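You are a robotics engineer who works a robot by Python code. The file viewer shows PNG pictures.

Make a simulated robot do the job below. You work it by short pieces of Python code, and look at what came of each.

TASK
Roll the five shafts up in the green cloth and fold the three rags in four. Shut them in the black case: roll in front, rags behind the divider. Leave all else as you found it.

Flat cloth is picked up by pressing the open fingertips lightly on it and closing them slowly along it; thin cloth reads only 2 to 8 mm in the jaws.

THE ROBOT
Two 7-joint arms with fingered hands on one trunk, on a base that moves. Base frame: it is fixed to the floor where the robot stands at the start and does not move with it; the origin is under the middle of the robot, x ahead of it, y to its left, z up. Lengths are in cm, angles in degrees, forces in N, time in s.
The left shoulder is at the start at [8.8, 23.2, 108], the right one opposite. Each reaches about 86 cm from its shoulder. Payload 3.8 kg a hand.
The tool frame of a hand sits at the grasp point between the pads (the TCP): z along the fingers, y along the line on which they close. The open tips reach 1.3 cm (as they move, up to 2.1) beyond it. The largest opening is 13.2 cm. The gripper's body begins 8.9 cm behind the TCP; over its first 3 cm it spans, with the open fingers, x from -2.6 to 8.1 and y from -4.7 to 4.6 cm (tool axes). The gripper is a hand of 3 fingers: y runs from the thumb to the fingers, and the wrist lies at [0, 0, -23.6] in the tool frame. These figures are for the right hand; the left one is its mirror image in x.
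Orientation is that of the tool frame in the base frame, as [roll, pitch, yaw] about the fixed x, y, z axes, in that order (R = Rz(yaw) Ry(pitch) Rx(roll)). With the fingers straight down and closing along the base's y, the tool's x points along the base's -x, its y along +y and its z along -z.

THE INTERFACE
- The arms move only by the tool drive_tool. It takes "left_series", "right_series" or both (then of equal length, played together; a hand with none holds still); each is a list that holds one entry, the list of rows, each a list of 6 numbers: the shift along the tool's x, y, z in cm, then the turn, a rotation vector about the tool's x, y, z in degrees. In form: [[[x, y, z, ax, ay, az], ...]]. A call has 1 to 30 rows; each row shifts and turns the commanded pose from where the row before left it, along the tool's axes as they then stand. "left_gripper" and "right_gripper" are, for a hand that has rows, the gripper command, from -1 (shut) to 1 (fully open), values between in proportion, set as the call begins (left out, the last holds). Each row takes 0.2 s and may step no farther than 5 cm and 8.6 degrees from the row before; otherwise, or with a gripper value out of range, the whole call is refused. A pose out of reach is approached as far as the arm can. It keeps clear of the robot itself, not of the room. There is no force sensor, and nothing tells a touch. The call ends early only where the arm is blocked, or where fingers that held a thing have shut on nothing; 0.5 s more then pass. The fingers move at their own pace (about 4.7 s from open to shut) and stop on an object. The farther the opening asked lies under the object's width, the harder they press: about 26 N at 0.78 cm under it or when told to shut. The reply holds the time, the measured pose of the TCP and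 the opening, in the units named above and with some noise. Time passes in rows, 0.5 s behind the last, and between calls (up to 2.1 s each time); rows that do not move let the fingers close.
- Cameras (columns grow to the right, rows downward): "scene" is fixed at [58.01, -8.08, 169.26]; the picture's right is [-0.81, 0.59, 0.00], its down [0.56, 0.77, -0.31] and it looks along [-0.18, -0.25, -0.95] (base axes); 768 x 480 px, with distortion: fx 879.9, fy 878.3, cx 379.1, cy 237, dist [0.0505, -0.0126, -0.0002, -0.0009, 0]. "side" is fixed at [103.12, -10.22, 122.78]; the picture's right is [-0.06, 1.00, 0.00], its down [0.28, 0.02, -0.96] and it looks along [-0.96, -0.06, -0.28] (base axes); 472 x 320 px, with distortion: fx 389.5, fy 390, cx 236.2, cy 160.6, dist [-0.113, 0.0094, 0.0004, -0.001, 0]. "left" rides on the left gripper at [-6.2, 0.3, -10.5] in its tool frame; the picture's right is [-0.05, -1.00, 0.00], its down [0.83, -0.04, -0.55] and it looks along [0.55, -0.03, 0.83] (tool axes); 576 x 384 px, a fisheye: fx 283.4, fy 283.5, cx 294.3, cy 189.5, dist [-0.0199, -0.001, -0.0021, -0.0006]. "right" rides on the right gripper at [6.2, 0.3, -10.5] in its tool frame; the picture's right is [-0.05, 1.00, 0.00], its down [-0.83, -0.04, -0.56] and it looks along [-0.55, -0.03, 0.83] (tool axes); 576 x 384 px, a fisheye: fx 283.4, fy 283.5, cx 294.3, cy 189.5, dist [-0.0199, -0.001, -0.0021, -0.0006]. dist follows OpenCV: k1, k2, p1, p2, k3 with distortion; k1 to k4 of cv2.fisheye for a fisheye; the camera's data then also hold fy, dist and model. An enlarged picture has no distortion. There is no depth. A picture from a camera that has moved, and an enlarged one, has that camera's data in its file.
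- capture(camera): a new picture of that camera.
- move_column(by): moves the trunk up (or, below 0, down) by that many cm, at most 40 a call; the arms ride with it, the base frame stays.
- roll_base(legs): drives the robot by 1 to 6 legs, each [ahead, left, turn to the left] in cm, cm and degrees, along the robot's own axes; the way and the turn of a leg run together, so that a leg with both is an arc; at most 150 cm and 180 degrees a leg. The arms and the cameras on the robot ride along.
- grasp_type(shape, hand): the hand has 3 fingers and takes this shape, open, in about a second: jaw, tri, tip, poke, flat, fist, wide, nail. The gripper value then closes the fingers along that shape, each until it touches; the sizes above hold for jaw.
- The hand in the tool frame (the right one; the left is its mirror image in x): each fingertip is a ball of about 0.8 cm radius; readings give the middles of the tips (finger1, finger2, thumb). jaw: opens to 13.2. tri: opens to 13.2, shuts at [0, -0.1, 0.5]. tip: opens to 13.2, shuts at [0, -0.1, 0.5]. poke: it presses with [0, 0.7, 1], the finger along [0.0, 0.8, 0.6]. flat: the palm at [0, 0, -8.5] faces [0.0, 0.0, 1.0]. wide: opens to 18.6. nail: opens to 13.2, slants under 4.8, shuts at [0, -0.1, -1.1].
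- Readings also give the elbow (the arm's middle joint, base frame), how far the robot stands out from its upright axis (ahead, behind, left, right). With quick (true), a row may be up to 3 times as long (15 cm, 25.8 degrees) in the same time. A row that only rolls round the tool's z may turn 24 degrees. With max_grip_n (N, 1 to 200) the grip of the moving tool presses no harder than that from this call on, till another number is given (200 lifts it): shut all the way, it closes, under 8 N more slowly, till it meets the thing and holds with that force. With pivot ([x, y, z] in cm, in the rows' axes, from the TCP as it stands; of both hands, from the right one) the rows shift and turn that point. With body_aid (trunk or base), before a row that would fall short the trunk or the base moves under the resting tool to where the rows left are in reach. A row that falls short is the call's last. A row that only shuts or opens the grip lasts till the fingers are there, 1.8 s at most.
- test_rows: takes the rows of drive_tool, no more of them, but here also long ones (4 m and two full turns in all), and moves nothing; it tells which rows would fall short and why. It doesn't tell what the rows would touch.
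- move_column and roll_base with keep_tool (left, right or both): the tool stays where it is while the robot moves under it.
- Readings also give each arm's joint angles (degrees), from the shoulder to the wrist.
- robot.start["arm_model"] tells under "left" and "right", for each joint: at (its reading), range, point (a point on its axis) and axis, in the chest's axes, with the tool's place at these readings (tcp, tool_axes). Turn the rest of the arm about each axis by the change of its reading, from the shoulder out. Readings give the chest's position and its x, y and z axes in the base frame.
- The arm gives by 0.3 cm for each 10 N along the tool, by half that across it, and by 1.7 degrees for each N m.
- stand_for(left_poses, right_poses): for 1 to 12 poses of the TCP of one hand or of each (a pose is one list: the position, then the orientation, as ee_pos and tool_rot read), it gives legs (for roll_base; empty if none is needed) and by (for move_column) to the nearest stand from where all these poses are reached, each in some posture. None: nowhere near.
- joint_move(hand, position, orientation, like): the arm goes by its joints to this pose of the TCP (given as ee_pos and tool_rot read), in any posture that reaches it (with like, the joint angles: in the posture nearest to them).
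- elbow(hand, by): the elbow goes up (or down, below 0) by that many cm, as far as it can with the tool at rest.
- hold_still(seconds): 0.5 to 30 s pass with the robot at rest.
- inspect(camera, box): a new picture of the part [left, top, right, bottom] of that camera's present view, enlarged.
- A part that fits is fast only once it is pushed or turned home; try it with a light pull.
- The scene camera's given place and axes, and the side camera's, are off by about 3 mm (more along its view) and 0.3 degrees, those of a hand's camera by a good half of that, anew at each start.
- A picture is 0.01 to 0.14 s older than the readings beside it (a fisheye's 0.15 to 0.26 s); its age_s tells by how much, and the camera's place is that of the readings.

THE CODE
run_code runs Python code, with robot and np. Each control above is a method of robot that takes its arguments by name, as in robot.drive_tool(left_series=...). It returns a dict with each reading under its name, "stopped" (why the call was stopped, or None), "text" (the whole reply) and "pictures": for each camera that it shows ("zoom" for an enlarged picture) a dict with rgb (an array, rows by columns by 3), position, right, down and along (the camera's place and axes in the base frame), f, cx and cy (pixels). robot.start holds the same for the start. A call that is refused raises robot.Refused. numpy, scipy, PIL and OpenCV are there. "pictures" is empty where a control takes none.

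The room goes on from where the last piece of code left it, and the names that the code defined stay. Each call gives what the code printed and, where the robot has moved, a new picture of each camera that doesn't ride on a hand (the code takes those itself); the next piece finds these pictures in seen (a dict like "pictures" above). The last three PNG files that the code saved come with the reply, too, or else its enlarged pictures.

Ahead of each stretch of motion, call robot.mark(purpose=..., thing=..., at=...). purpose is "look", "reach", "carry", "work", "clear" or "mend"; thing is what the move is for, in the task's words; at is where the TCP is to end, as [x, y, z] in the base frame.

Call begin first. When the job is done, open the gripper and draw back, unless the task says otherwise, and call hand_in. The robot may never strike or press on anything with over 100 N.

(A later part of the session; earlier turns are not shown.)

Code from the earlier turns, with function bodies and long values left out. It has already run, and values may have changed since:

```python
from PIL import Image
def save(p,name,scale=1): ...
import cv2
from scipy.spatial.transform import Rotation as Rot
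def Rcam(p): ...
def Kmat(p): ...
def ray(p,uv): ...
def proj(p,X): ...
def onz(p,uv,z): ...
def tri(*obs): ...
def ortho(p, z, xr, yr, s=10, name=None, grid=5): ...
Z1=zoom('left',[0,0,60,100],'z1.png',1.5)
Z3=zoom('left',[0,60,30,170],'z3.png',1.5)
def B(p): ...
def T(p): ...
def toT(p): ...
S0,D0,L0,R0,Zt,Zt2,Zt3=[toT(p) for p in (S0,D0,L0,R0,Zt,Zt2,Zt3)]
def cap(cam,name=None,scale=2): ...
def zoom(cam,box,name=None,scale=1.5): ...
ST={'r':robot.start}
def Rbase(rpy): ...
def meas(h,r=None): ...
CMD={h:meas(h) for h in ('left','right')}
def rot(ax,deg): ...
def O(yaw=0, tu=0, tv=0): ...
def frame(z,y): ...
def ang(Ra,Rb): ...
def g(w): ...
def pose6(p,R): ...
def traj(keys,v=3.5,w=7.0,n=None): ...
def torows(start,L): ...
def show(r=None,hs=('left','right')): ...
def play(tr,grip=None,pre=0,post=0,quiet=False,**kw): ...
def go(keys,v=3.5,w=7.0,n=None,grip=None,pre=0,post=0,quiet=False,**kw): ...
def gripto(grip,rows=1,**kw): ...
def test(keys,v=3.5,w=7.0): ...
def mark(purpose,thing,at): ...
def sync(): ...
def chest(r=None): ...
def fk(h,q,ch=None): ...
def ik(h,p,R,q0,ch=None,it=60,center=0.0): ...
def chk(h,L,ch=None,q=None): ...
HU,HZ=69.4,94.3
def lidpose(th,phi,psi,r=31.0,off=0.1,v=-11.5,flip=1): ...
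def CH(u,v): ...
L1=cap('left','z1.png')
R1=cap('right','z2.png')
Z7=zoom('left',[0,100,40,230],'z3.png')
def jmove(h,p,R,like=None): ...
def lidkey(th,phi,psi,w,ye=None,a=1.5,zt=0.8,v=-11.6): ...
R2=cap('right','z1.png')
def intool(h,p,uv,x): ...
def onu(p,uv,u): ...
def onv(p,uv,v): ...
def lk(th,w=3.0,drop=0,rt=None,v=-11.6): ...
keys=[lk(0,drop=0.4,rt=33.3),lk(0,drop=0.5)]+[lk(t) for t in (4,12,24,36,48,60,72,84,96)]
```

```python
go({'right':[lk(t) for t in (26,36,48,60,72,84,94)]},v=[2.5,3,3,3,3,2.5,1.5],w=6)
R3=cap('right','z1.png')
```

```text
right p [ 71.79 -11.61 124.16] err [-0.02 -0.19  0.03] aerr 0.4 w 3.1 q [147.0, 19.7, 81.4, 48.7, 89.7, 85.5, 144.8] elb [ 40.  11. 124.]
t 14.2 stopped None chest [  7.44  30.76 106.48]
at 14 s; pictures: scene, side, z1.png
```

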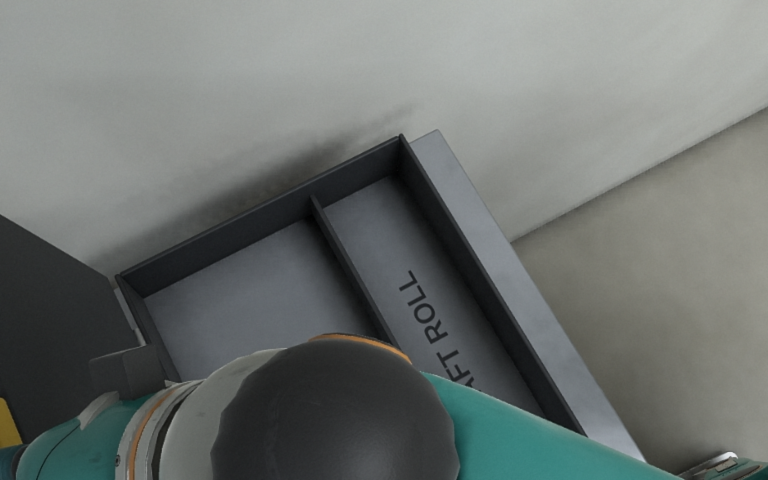

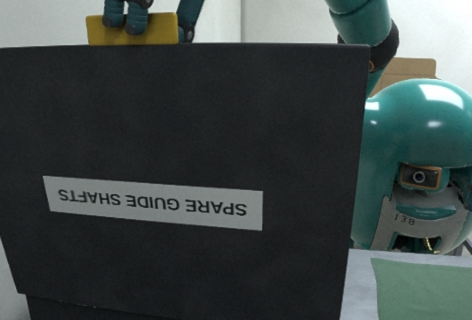

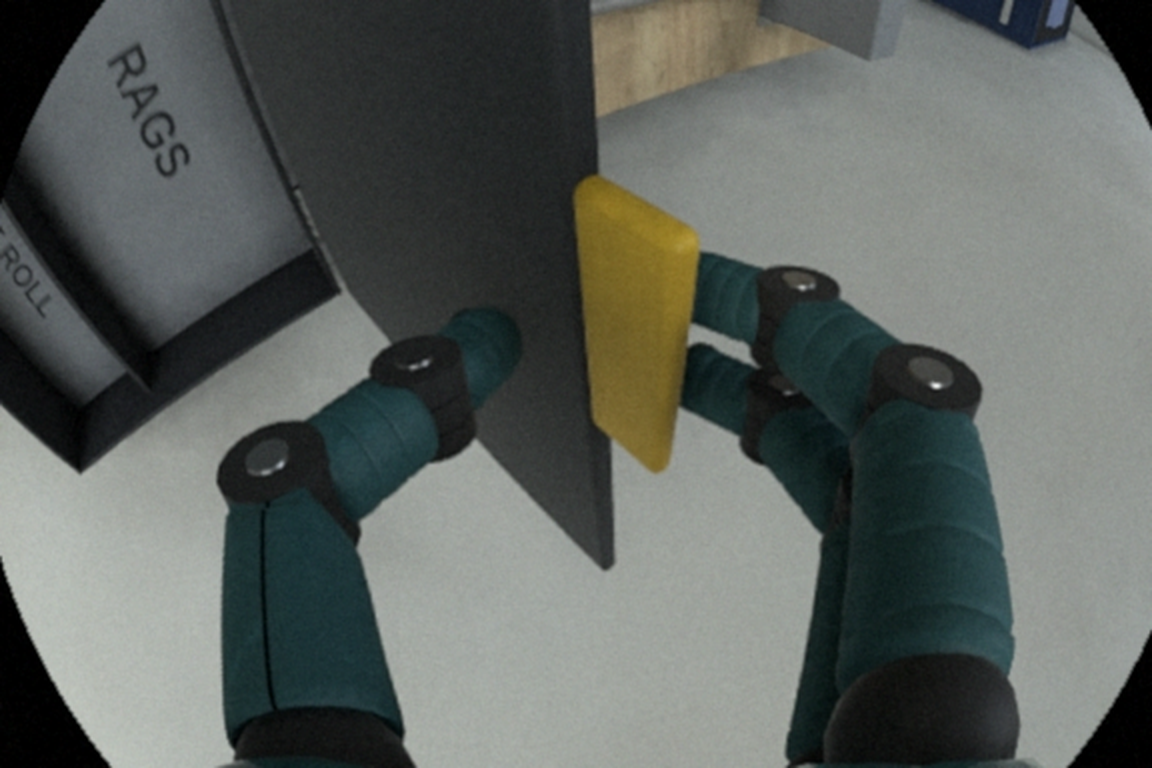

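```python
S1=toT(seen['scene']);D1=toT(seen['side'])
def lidang(X): return np.degrees(np.arctan2(X[2]-HZ,HU-X[0])),np.hypot(X[2]-HZ,HU-X[0])
X=tri((D1,(86,16)),(R3,(332,234)));print(X,lidang(X[0]))
X=tri((D1,(176,13)),(R3,(347,117)));print(X,lidang(X[0]))
X=onv(D1,(369,44),7.0);print(X,lidang(X))
P0,Rr=meas('right')
for f in ST['r']['right_fingertips']: X=P0+Rr@np.array(f);print(X,lidang(X))
for n,uv,z in (('rim fr',(401,134),93.9),('rim br',(116,276),93.9),('floor fr',(394,175),86.5),('floor br',(145,298),86.5),('div top',(311,196),93),('div floor rear',(309,216),86.5)):
    print(n,onz(S1,uv,z))
print('div top',tri((S1,(311,196)),(R3,(76,194))),'floor br',tri((S1,(145,298)),(R3,(155,124))))
Za=zoom('scene',[100,110,460,380],'z1.png')
```

```text
(array([ 72.58, -15.65, 125.86]), [0.19, 0.19]) (np.float64(95.75372942109665), np.float64(31.719804539120354))
(array([ 72.57,  -7.66, 125.84]), [0.25, 0.25]) (np.float64(95.73936961975242), np.float64(31.698903766534265))
[ 76.03   7.   123.21] (np.float64(102.92214496913967), np.float64(29.663692534745575))
[ 74.06 -10.7  124.79] (np.float64(98.69522973629641), np.float64(30.84914770691923))
[ 73.63 -12.87 125.52] (np.float64(97.71641140953047), np.float64(31.503863339718542))
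[ 70.07 -11.74 122.43] (np.float64(91.3638405086389), np.float64(28.135465752262697))
rim fr [ 40.18 -30.13  93.9 ]
rim br [ 69.01 -30.03  93.9 ]
floor fr [ 41.19 -29.4   86.5 ]
floor br [ 68.46 -29.58  86.5 ]
div top [ 50.32 -28.94  93.  ]
div floor rear [ 50.77 -29.56  86.5 ]
div top (array([ 50.51, -29.09,  93.1 ]), [0.25, 0.25]) floor br (array([ 68.02, -28.29,  90.14]), [0.0, 0.0])
at 14 s; pictures: z1.png
```

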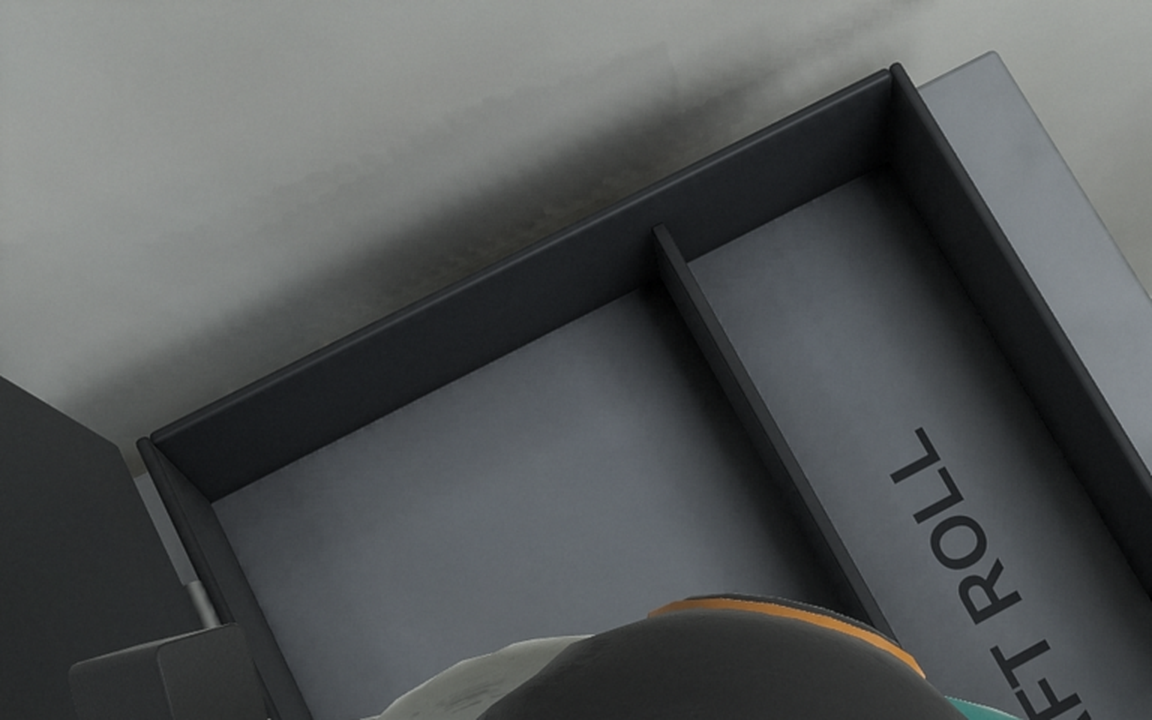

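```python
def fk_key(thf,w,rf=30.8,phi=55,psi=-25,v=-11.7):
    t=np.radians(thf);d=np.array([-np.cos(t),0,np.sin(t)])
    R=lidpose(0,phi,psi,flip=1)[1]
    return np.array([HU,v,HZ])+rf*d-R@np.array([0,w/2+0.8,0.5]),R
k=fk_key(107,7.5,phi=56,psi=-26);print(k[0],lidang(k[0]+k[1]@[0,-4.6,0.5]))
test({'right':[k]})
p0,R0_=CMD['right']
tr={'right':[(p0+(k[0]-p0)*s,R0_@Rot.from_rotvec(s*Rot.from_matrix(R0_.T@k[1]).as_rotvec()).as_matrix()) for s in np.linspace(0,1,9)[1:]]}
mark('work','the lid of the black case',k[0])
play(tr,grip={'right':7.5})
R3=cap('right','z1.png');D1=cap('side')
```

```text
[ 74.38 -11.48 121.58] (np.float64(93.33767998321728), np.float64(24.37892430531736))
2 rows: every row is in reach
right fingertips at the last pose, as now bent (base frame): [[74.7, -20.7, 122.1], [73.9, -22.7, 122.9], [70.4, -21.1, 119.9]]
right p [ 74.31 -11.64 121.58] err [-0.08 -0.16 -0.  ] aerr 0.4 w 7.45 q [142.9, 20.3, 79.8, 42.0, 87.9, 82.7, 151.6] elb [ 41.  11. 122.]
t 16.3 stopped None chest [  7.43  30.76 106.48]
at 16 s; pictures: scene, side, z1.png
```

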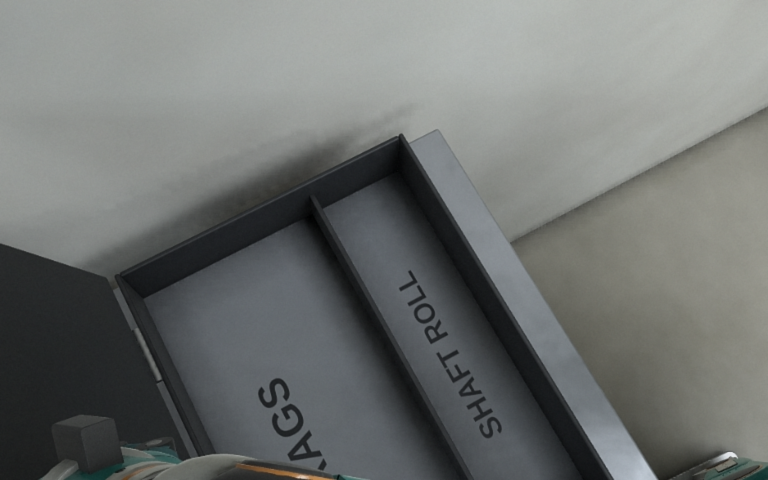

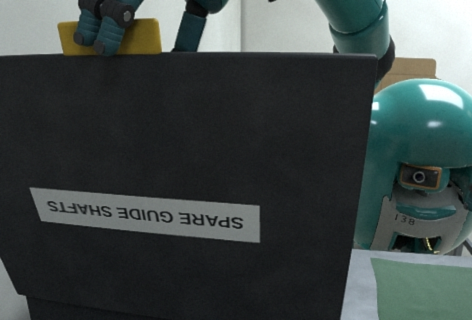

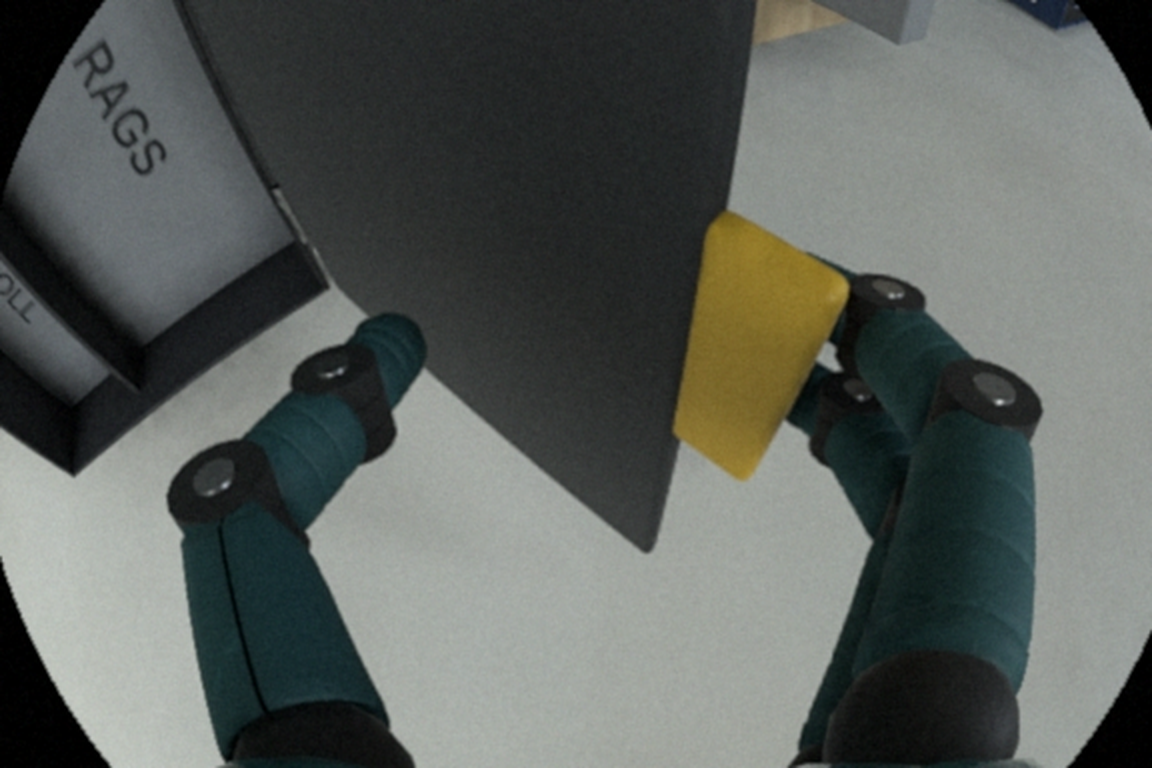

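```python
X=tri((D1,(58,22)),(R3,(372,240)));print(X,lidang(X[0]))
def lin(h,k,N):
    p0,R0_=CMD[h]
    return [(p0+(k[0]-p0)*s,R0_@Rot.from_rotvec(s*Rot.from_matrix(R0_.T@k[1]).as_rotvec()).as_matrix()) for s in np.linspace(0,1,N+1)[1:]]
k=fk_key(116,12,phi=56,psi=-26,rf=30.8);print(k[0],lidang(k[0]+k[1]@[0,-6.85,0.5]))
test({'right':[k]})
mark('work','the lid of the black case',k[0])
play({'right':lin('right',k,8)},grip={'right':12})
R3=cap('right','z1.png');D1=cap('side')
```

```text
(array([ 76.49, -15.68, 125.18]), [0.18, 0.18]) (np.float64(102.93091116566197), np.float64(31.683473610069974))
[ 77.01 -11.48 118.55] (np.float64(96.22077262882704), np.float64(20.16863157187153))
2 rows: every row is in reach
right fingertips at the last pose, as now bent (base frame): [[79.2, -21.3, 120.3], [78.0, -23.3, 121.0], [71.1, -21.2, 115.6]]
right p [ 76.96 -11.59 118.51] err [-0.05 -0.11 -0.04] aerr 0.3 w 11.99 q [139.9, 22.3, 80.7, 36.0, 88.8, 79.9, 156.3] elb [ 41.   9. 121.]
t 18.3 stopped None chest [  7.43  30.76 106.49]
at 18 s; pictures: scene, side, z1.png
```

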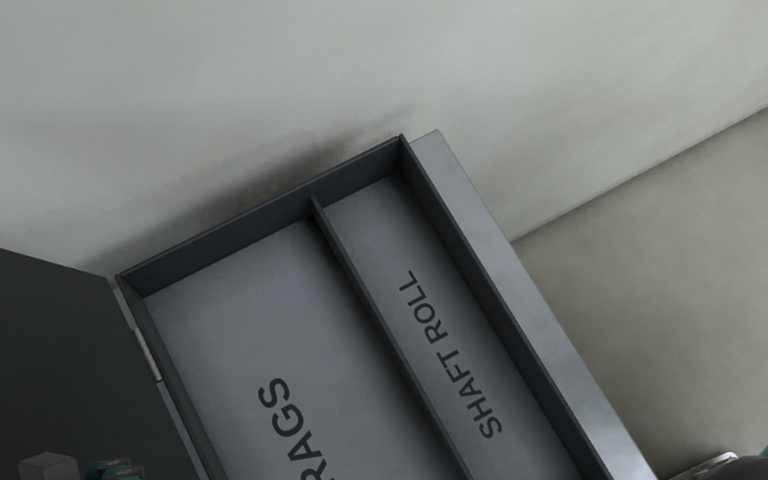

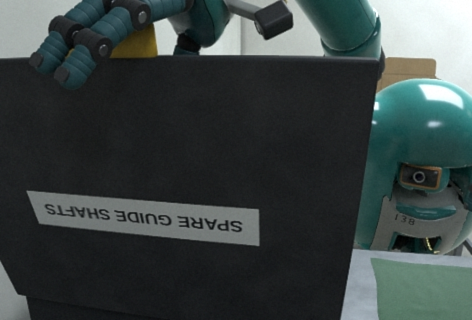

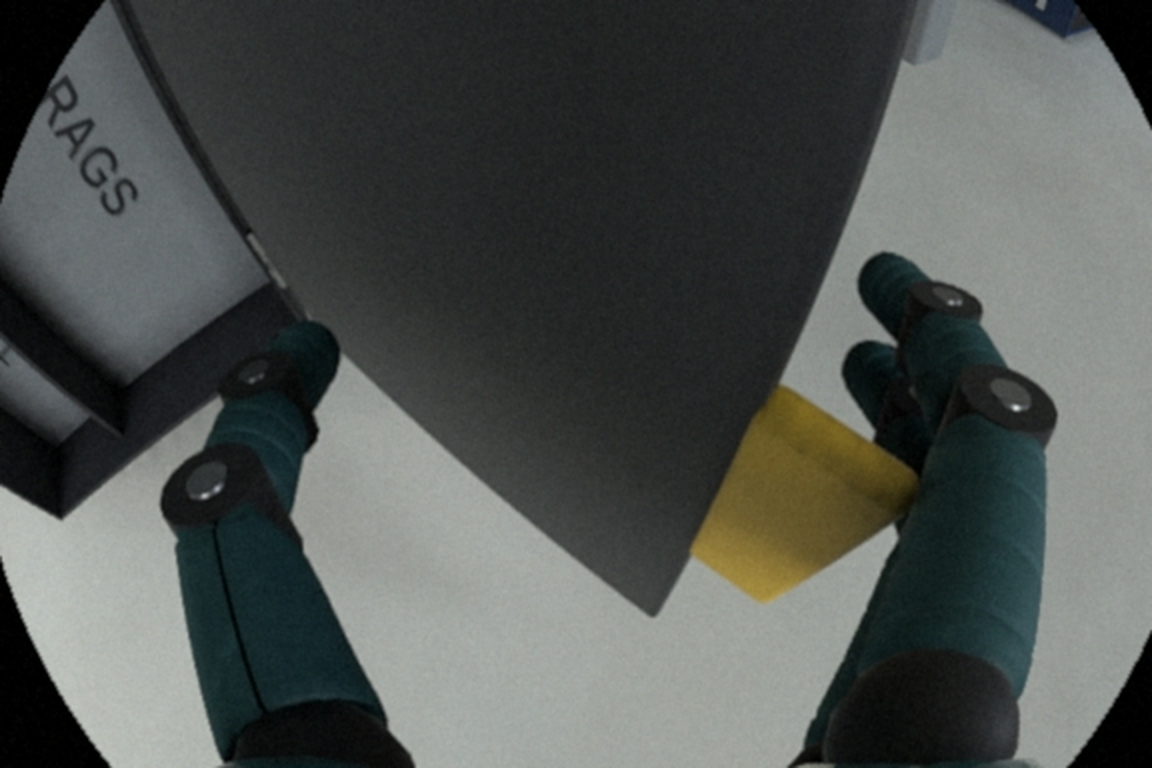

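```python
Z1,Z3=toT(Z1),toT(Z3)
k=1.5
far=[(479,502),(403,497),(333,497),(260,499),(188,496)]
for z in (87.5,88.5,89.5):
    print(z,[onz(Z7,(a/k,b/k),z)[:2] for a,b in far],'near5',onz(Z7,(381/k,777/k),z), 'near 1..3 from first stand',[onz(Z3,(a/k,b/k),z)[:2] for a,b in ((229,779),(148,767),(72,758))])
print('rack corner',tri((Z7,(551/k,563/k)),(Z3,(93/k,411/k))),tri((Z7,(594/k,738/k)),(Z3,(283/k,728/k))))
print('cloth fl',tri((Z7,(626/k,793/k)),(Z3,(362/k,823/k))))
X=onv(D1,(378,57),7.0);print(X)
```

```text
87.5 [array([60.51, 50.09]), array([60.56, 54.5 ]), array([60.38, 58.66]), array([60.1 , 63.07]), array([60.06, 67.23])] near5 [39.72 67.22 87.5 ] near 1..3 from first stand [array([40.27, 50.35]), array([40.24, 54.82]), array([40.04, 59.02])]
88.5 [array([60.49, 49.43]), array([60.53, 53.69]), array([60.36, 57.69]), array([60.09, 61.94]), array([60.06, 65.95])] near5 [40.47 65.93 88.5 ] near 1..3 from first stand [array([40.86, 48.82]), array([40.82, 53.13]), array([40.64, 57.17])]
89.5 [array([60.46, 48.78]), array([60.51, 52.87]), array([60.35, 56.72]), array([60.08, 60.8 ]), array([60.05, 64.66])] near5 [41.22 64.64 89.5 ] near 1..3 from first stand [array([41.44, 47.3 ]), array([41.41, 51.44]), array([41.23, 55.32])]
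rack corner (array([57.34, 47.86, 85.32]), [0.05, 0.05]) (array([43.26, 48.21, 85.11]), [0.02, 0.02])
cloth fl (array([37.06, 46.36, 85.3 ]), [0.03, 0.03])
[ 80.16   7.   122.44]
at 18 s; pictures: none, as the robot has not moved
```

```python
Rr=CMD['right'][1]
kr=[([76.2,-11.3,123],Rr),([71.5,-9.5,127],Rr),([62,-4,122],O(-90,15,-15))]
kl=[([53,36,103.5],O(0)),([51.5,43,101.5],O(0)),([50.3,49.9,96],O(0))]
test({'right':kr,'left':kl},v=[1.6,2,2.2])
mark('clear','the lid of the black case',kr[-1][0])
go({'right':kr,'left':kl},v=[1.2,1.7,1.7],w=5,grip={'left':2.1})
L2=cap('left','z1.png')
```

```text
13 rows: every row is in reach
left fingertips at the last pose, as now bent (base frame): [[58.5, 50.0, 95.5], [56.1, 50.3, 95.5], [55.4, 35.4, 95.6]]
right fingertips at the last pose, as now bent (base frame): [[67.7, -12.0, 123.0], [67.3, -14.3, 123.6], [54.4, -11.4, 119.8]]
right p [ 61.95  -4.1  121.98] err [-0.05 -0.1  -0.02] aerr 0.2 w 11.99 q [151.2, 11.1, 82.3, 57.4, 76.6, 107.0, 136.2] elb [ 38.  16. 125.]
left p [50.26 49.77 96.  ] err [-0.04 -0.13  0.  ] aerr 0.2 w 2.12 q [132.1, 75.9, -86.2, 110.5, -68.9, 89.4, -27.6] elb [ 34.  75. 119.]
t 22.0 stopped None chest [  7.44  30.78 106.4 ]
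at 22 s; pictures: scene, side, z1.png
```

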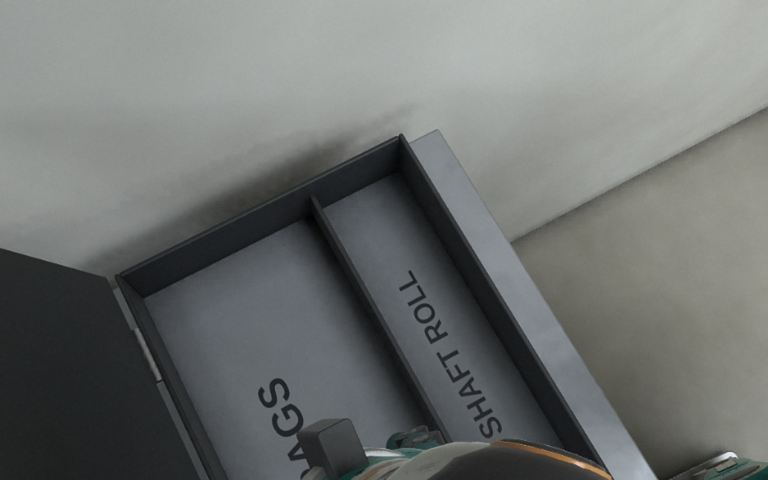

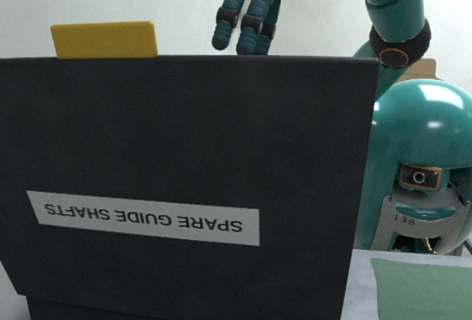

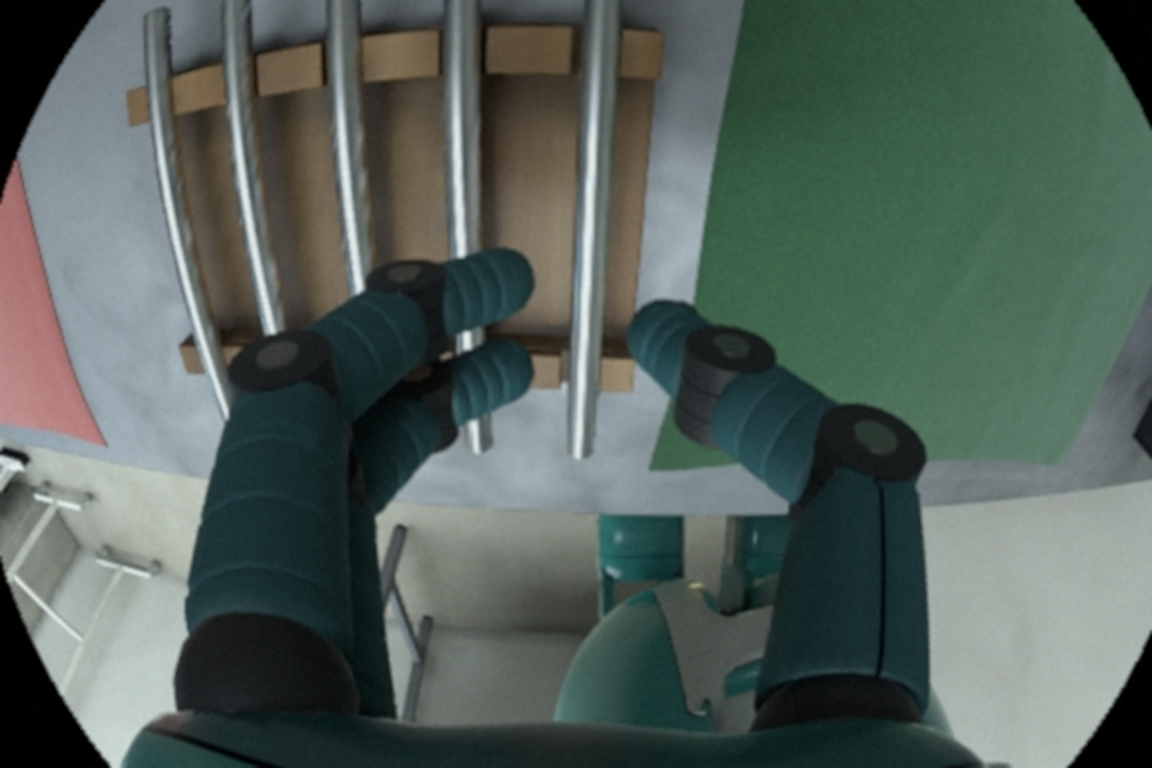

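```python
Z8=zoom('left',[90,0,400,260],'z1.png',1.5)
print('finger discs',intool('left',L2,(202,136),-2.05),intool('left',L2,(139,177),-2.15))
print('thumb discs',intool('left',L2,(365,172),-0.85),intool('left',L2,(437,218),-0.95))
print(ST['r']['left_fingertips'])
print('cloth fl',tri((L2,(325,235)),(L1,(186,205))),'cloth fr',tri((L2,(529,231.5)),(L1,(406,214))),'pink',tri((L2,(53,222.5)),(L1,(31,202))))
ortho(Z8,87.9,(35,65),(42,72),25,'z2.png',grid=2);
```

```text
finger discs [-2.05  3.6  -0.88] [-2.15  4.67 -4.08]
thumb discs [-0.85 -2.71 -0.98] [-0.95 -4.63 -3.91]
[[-1.18, 1.81, 0.44], [1.21, 1.86, 0.47], [-0.06, -1.97, 0.35]]
cloth fl (array([37.46, 46.07, 85.82]), [0.07, 0.07]) cloth fr (array([36.87, 15.87, 85.4 ]), [0.01, 0.01]) pink (array([35.48, 82.19, 85.64]), [0.02, 0.02])
at 22 s; pictures: z1.png, z2.png
```

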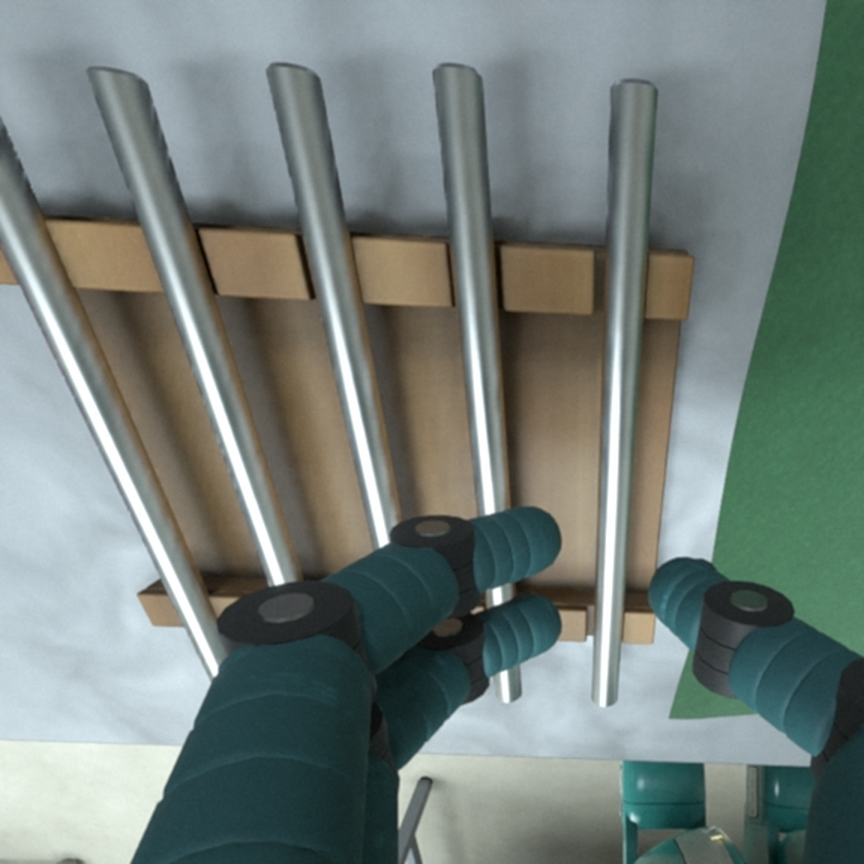

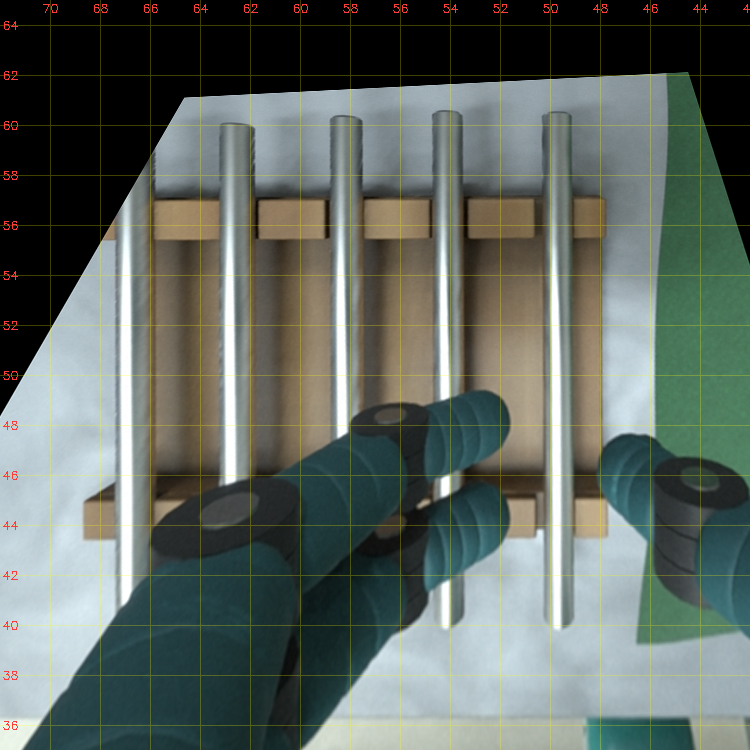

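```python
def resync(*hs):
    for h in hs or CMD: CMD[h]=(meas(h)[0],CMD[h][1])
resync()
TIP=np.array([0,-0.06,0.43])
def tipkey(p,R): return np.array(p,float)-R@TIP,R
SH=[(50.35,49.72),(50.4,54.1),(50.2,58.2),(49.9,62.55),(49.9,66.7)];ZS=88.0
Rp=O(0,0,8)
k=tipkey([SH[0][0],SH[0][1],ZS],Rp)
mark('reach','the first shaft',k[0])
go({'left':[(k[0]+[0,0,2.5],Rp),k]},v=[2,1.2])
gripto({'left':0},rows=3,max_grip_n=14)
print(ST['r']['left_fingertips'])
L3=cap('left','z1.png')
```

```text
left p [50.31 49.72 88.41] err [-0.04  0.   -0.02] aerr 0.1 w 2.12 q [127.2, 69.6, -92.0, 113.3, -79.0, 86.4, -20.9] elb [ 37.  73. 117.]
t 23.4 stopped None chest [  7.42  30.75 106.48]
left p [50.32 49.74 88.39] err [-0.03  0.02 -0.04] aerr 0.1 w 0.29 q [127.1, 69.7, -92.0, 113.4, -79.1, 86.4, -20.9] elb [ 37.  73. 117.]
t 25.5 stopped None chest [  7.43  30.75 106.48]
[[-1.2, 0.44, 0.36], [1.19, 0.42, 0.37], [-0.04, -0.93, 0.16]]
at 26 s; pictures: scene, side, z1.png
```

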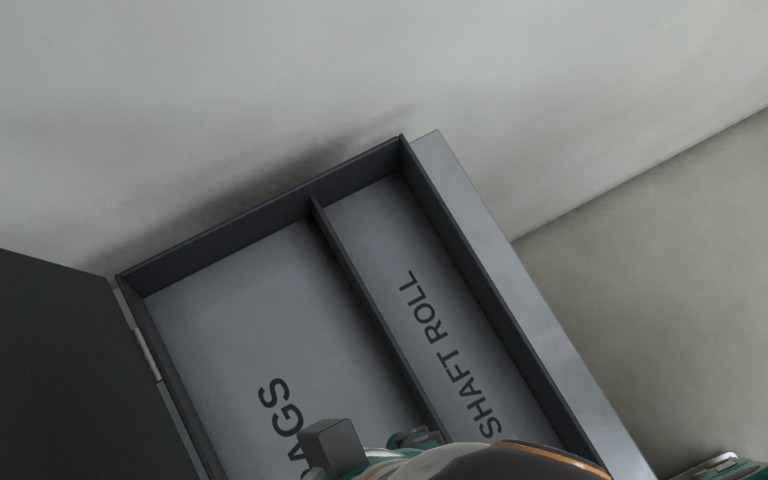

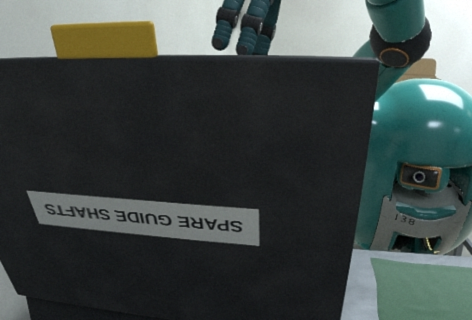

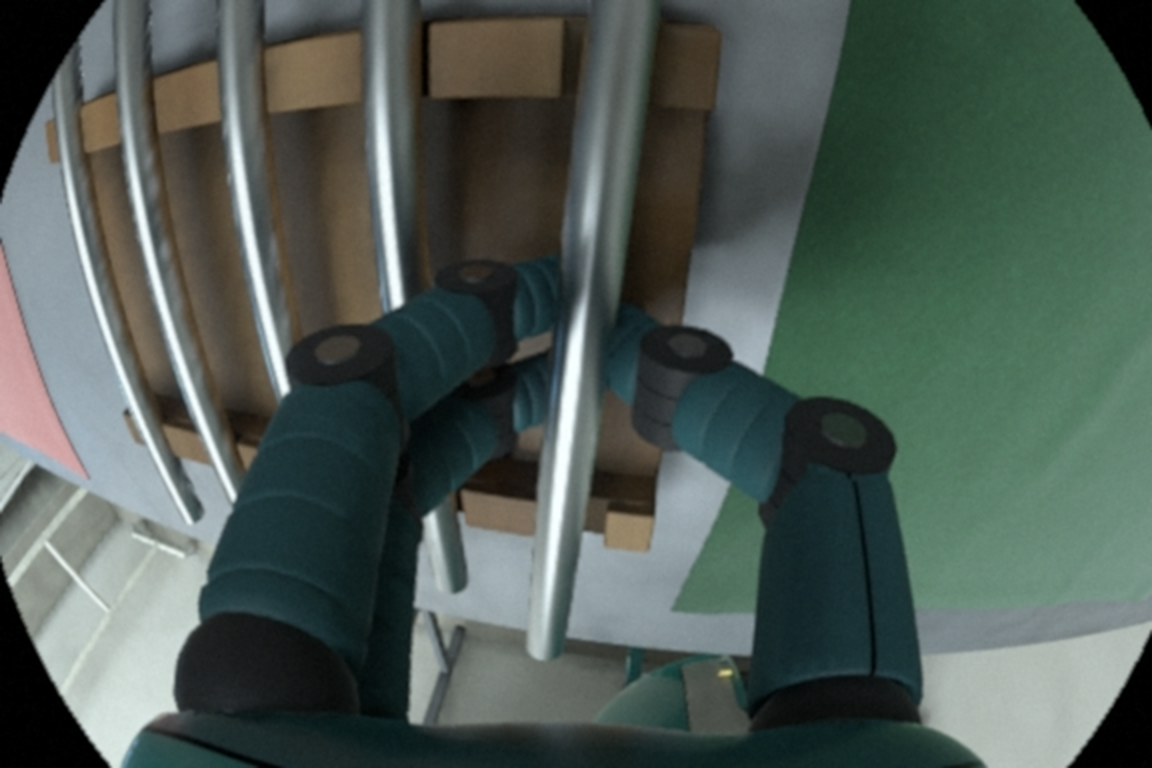

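```python
Z9=zoom('left',[150,0,400,340],'z1.png',1.5)
Z10=zoom('left',[200,110,380,240],'z2.png',1.5)
def edges(p,a,b,r=0.6):
    # two silhouette pixels across a cylinder -> centre (approx. if cut is square to the axis)
    o,d1=ray(p,a);_,d2=ray(p,b);m=(d1+d2);m/=np.linalg.norm(m)
    return o+m*r/np.sin(np.arccos(d1@d2)/2)
print(edges(L3,(292,25),(326.5,25)),edges(L3,(265.5,290),(286,290)),edges(L3,(184,75),(209,75)))
print('near end 2',tri((L3,(227,290)),(L2,(240,222))),'near end 5',tri((L3,(96,257)),(L1,(63,192))))
```

```text
[56.48 49.55 88.43] [42.78 50.38 89.  ] [54.11 54.83 86.63]
near end 2 (array([40.68, 53.91, 88.21]), [0.03, 0.03]) near end 5 (array([40.6 , 65.92, 88.54]), [0.04, 0.04])
at 26 s; pictures: z1.png, z2.png
```

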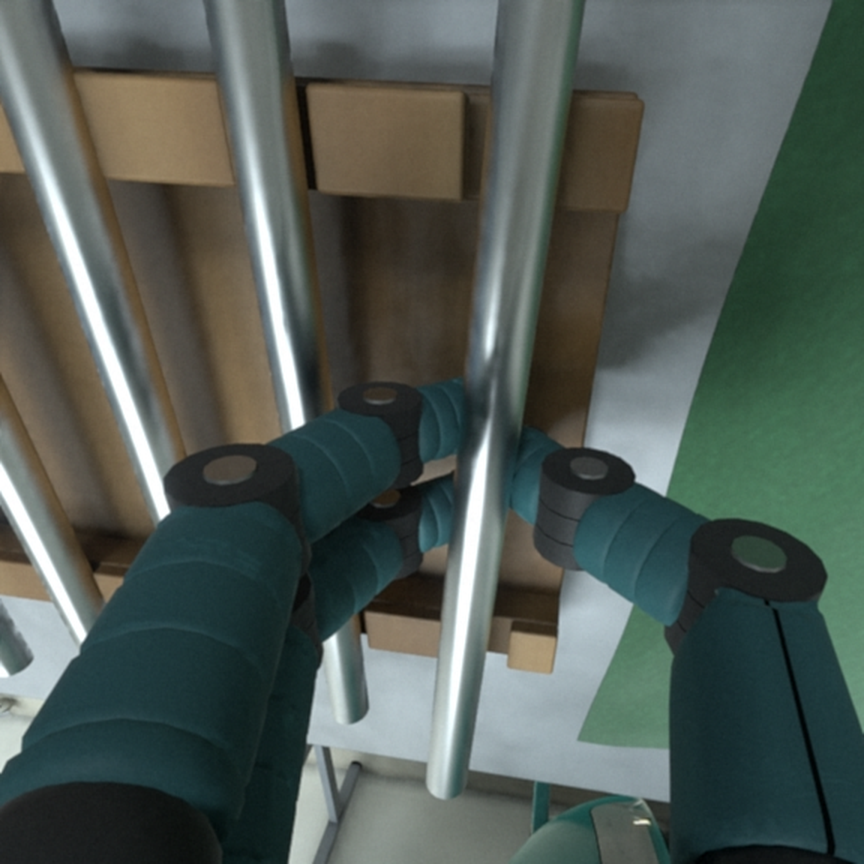

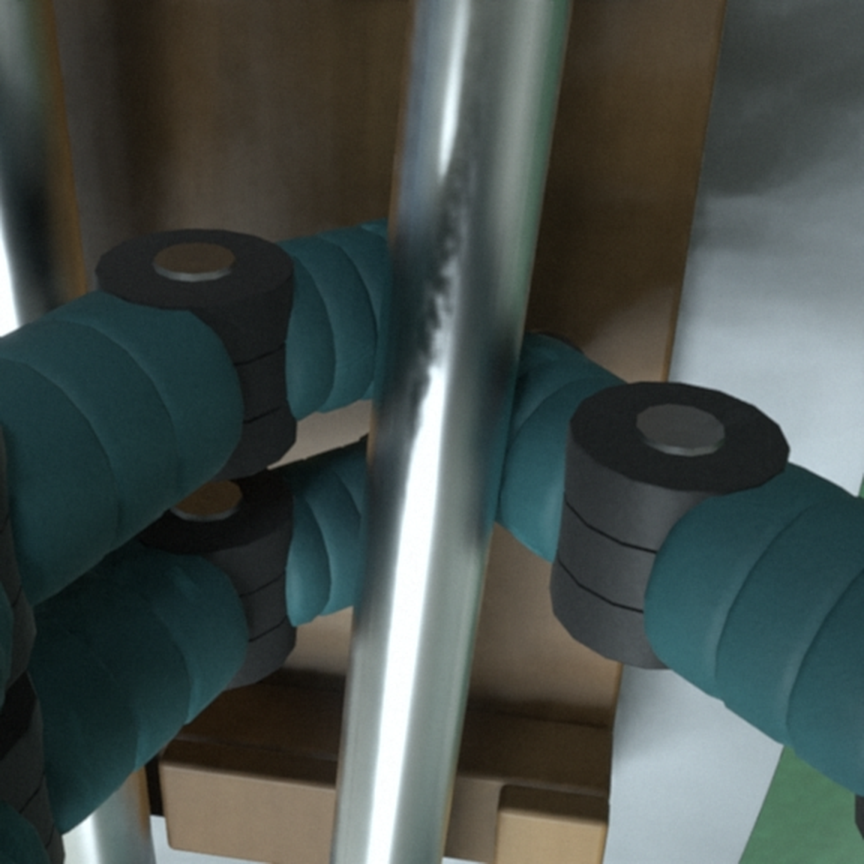

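```python
k=1.5
def t2(p,a,q,b,k=1.5): return tri((p,(a[0]/k,a[1]/k)),(q,(b[0]/k,b[1]/k)))
print('tooth',t2(Z9,(463,199),Z8,(593,313)),t2(Z9,(316,191),Z8,(503,308)),t2(Z9,(463,92),Z8,(593,250)))
print('near tooth',t2(Z9,(553,673),Z8,(654,644)),t2(Z9,(508,666),Z8,(622,642)))
print('cloth',t2(Z9,(577,739),Z8,(669,717)))
def plane(p,a,b,k=1.5):
    o,d1=ray(p,np.array(a)/k);_,d2=ray(p,np.array(b)/k);n=np.cross(d1,d2);return o,n/np.linalg.norm(n)
def cyl(p,e1,e2,r=0.6,k=1.5):
    # two silhouette lines -> axis point & direction
    o,n1=plane(p,*e1,k);_,n2=plane(p,*e2,k)
    if n1@n2<0:n2=-n2
    ax=np.cross(n1,n2);ax/=np.linalg.norm(ax);half=np.arccos(n1@n2)/2
    m=np.cross(ax,n1+n2);m/=np.linalg.norm(m)
    if m@p['along']<0:m=-m
    return o+m*r/np.sin(half),ax
print('held',cyl(Z9,((498,0),(427,785)),((585,0),(462,790))))
print('second',cyl(Z9,((205,0),(333,712)),((286,0),(368,712))))
print('first in Z8',cyl(Z8,((611,90),(592,700)),((658,90),(617,700))))
print(CMD['left'][0]+CMD['left'][1]@np.array(ST['r']['left_fingertips'][0]),CMD['left'][0]+CMD['left'][1]@np.array(ST['r']['left_fingertips'][2]))
```

```text
tooth (array([55.52, 50.61, 87.88]), [0.02, 0.02]) (array([55.51, 53.28, 87.99]), [0.03, 0.03]) (array([57.06, 50.67, 87.73]), [0.02, 0.02])
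near tooth (array([43.65, 47.66, 88.12]), [0.01, 0.01]) (array([43.68, 48.99, 88.11]), [0.03, 0.03])
cloth (array([37.51, 46.14, 85.95]), [0.01, 0.01])
held (array([56.38, 49.54, 88.59]), array([-1.  ,  0.06,  0.01]))
second (array([57.  , 54.14, 87.87]), array([-1.  ,  0.02, -0.04]))
first in Z8 (array([56.73, 49.69, 87.4 ]), array([-1.  , -0.01, -0.01]))
[51.55 50.21 88.14] [50.39 48.82 88.15]
at 26 s; pictures: none, as the robot has not moved
```

```python
def strip(p,z,ur,vr,s=40): return ortho(p,z,ur,vr,s,grid=0)
ims=[]
for z in (88.0,88.4):
    for p in (Z7,L2,L3):
        im=strip(p,z,(55.8,58.5),(46,70),40); ims.append(im)
im=np.vstack(ims).copy()
for v in range(46,71): cv2.line(im,(int((70-v)*40),0),(int((70-v)*40),im.shape[0]),(255,255,0) if v%2==0 else (120,120,0),1)
for v in range(46,71,2): cv2.putText(im,str(v),(int((70-v)*40)+2,12),0,0.45,(255,0,0),1)
Image.fromarray(im).save('z1.png')
```

```text
at 26 s; pictures: z1.png
```

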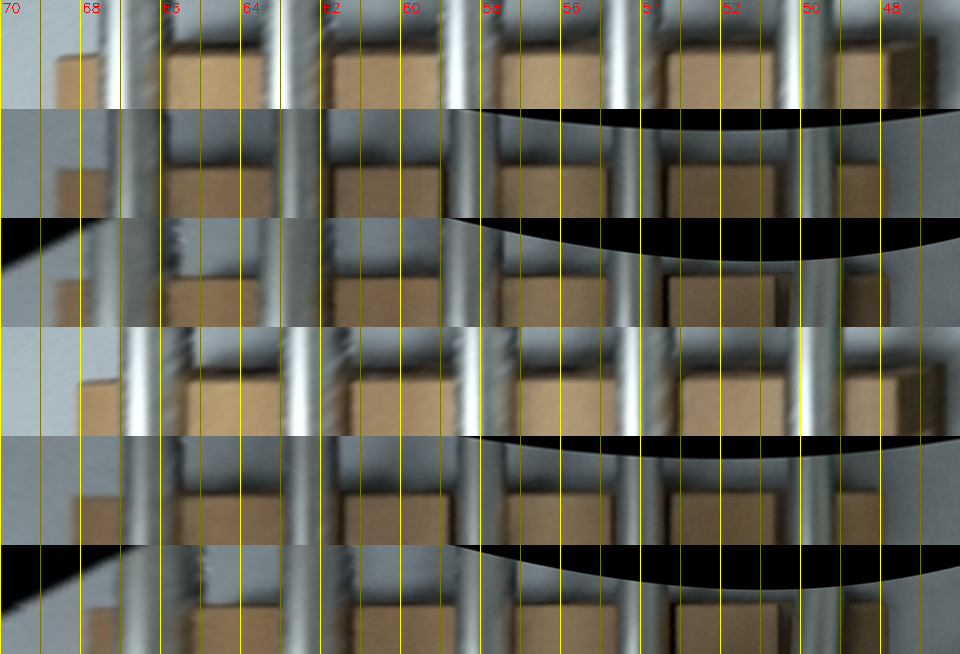

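```python
Rp=O(0,0,4)
k=tipkey([SH[0][0],SH[0][1],88.35],Rp)
mark('mend','the first shaft',k[0])
play({'left':[CMD['left']]*3+lin('left',k,2)},grip={'left':2.0})
L4=cap('left','z1.png')
gripto({'left':0.6},rows=3,max_grip_n=5)
print(ST['r']['left_fingertips'])
L5=cap('left','z2.png')
```

```text
left p [50.36 49.74 88.84] err [ 0.01 -0.01  0.06] aerr 0.1 w 2.02 q [126.3, 72.3, -90.5, 113.7, -77.5, 84.1, -23.2] elb [ 36.  74. 117.]
t 27.9 stopped None chest [  7.41  30.75 106.48]
left p [50.36 49.74 88.79] err [ 0.01 -0.01  0.01] aerr 0.0 w 1.12 q [126.2, 72.3, -90.6, 113.7, -77.6, 84.1, -23.2] elb [ 36.  74. 117.]
t 29.1 stopped None chest [  7.42  30.74 106.48]
[[-1.21, 1.25, 0.5], [1.19, 1.19, 0.51], [0.03, -1.32, 0.44]]
at 29 s; pictures: scene, side, z1.png, z2.png
```

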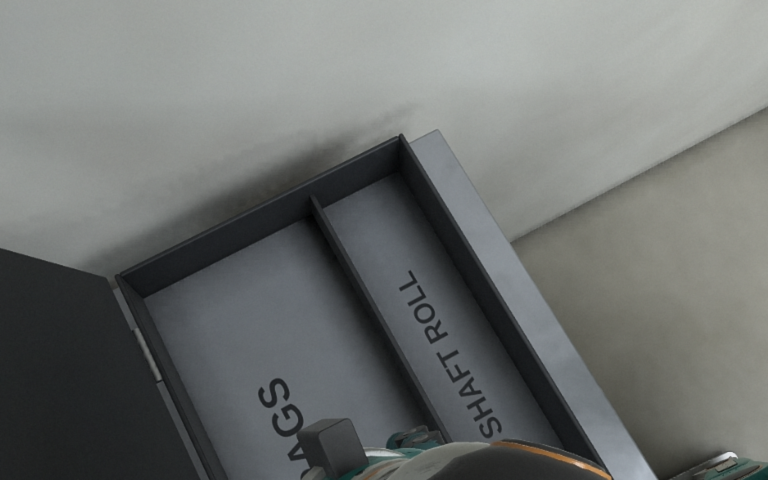

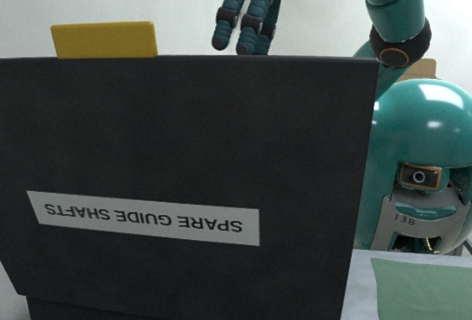

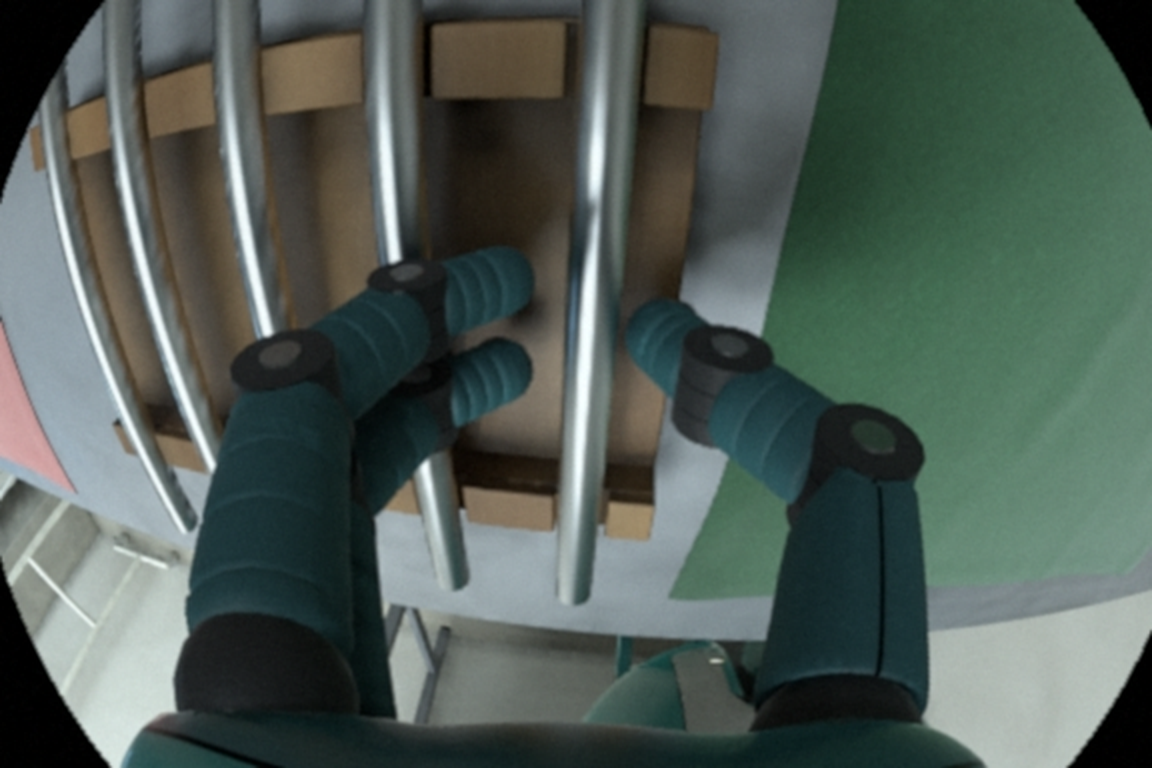

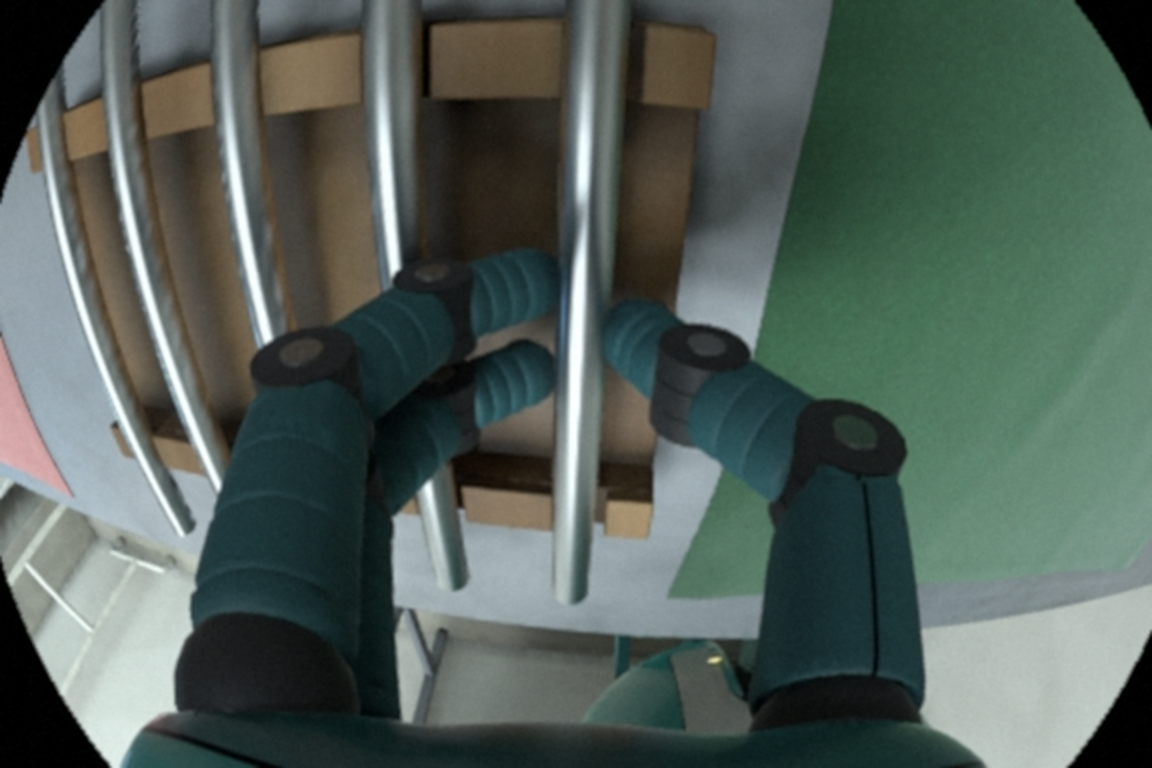

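```python
mark('carry','the first shaft',[60.5,30.3,87.2])
p,R=CMD['left']
go({'left':[(p+[0,-0.3,2.6],R)]},v=0.8)
print(ST['r']['left_fingertips'])
L5=cap('left','z2.png')
```

```text
left p [50.37 49.52 91.41] err [0.02 0.07 0.03] aerr 0.1 w 1.08 q [128.4, 72.5, -88.7, 112.6, -75.0, 87.2, -23.7] elb [ 36.  74. 118.]
t 30.3 stopped None chest [  7.42  30.75 106.48]
[[-1.21, 1.25, 0.5], [1.19, 1.19, 0.51], [0.03, -1.32, 0.44]]
at 30 s; pictures: scene, side, z2.png
```

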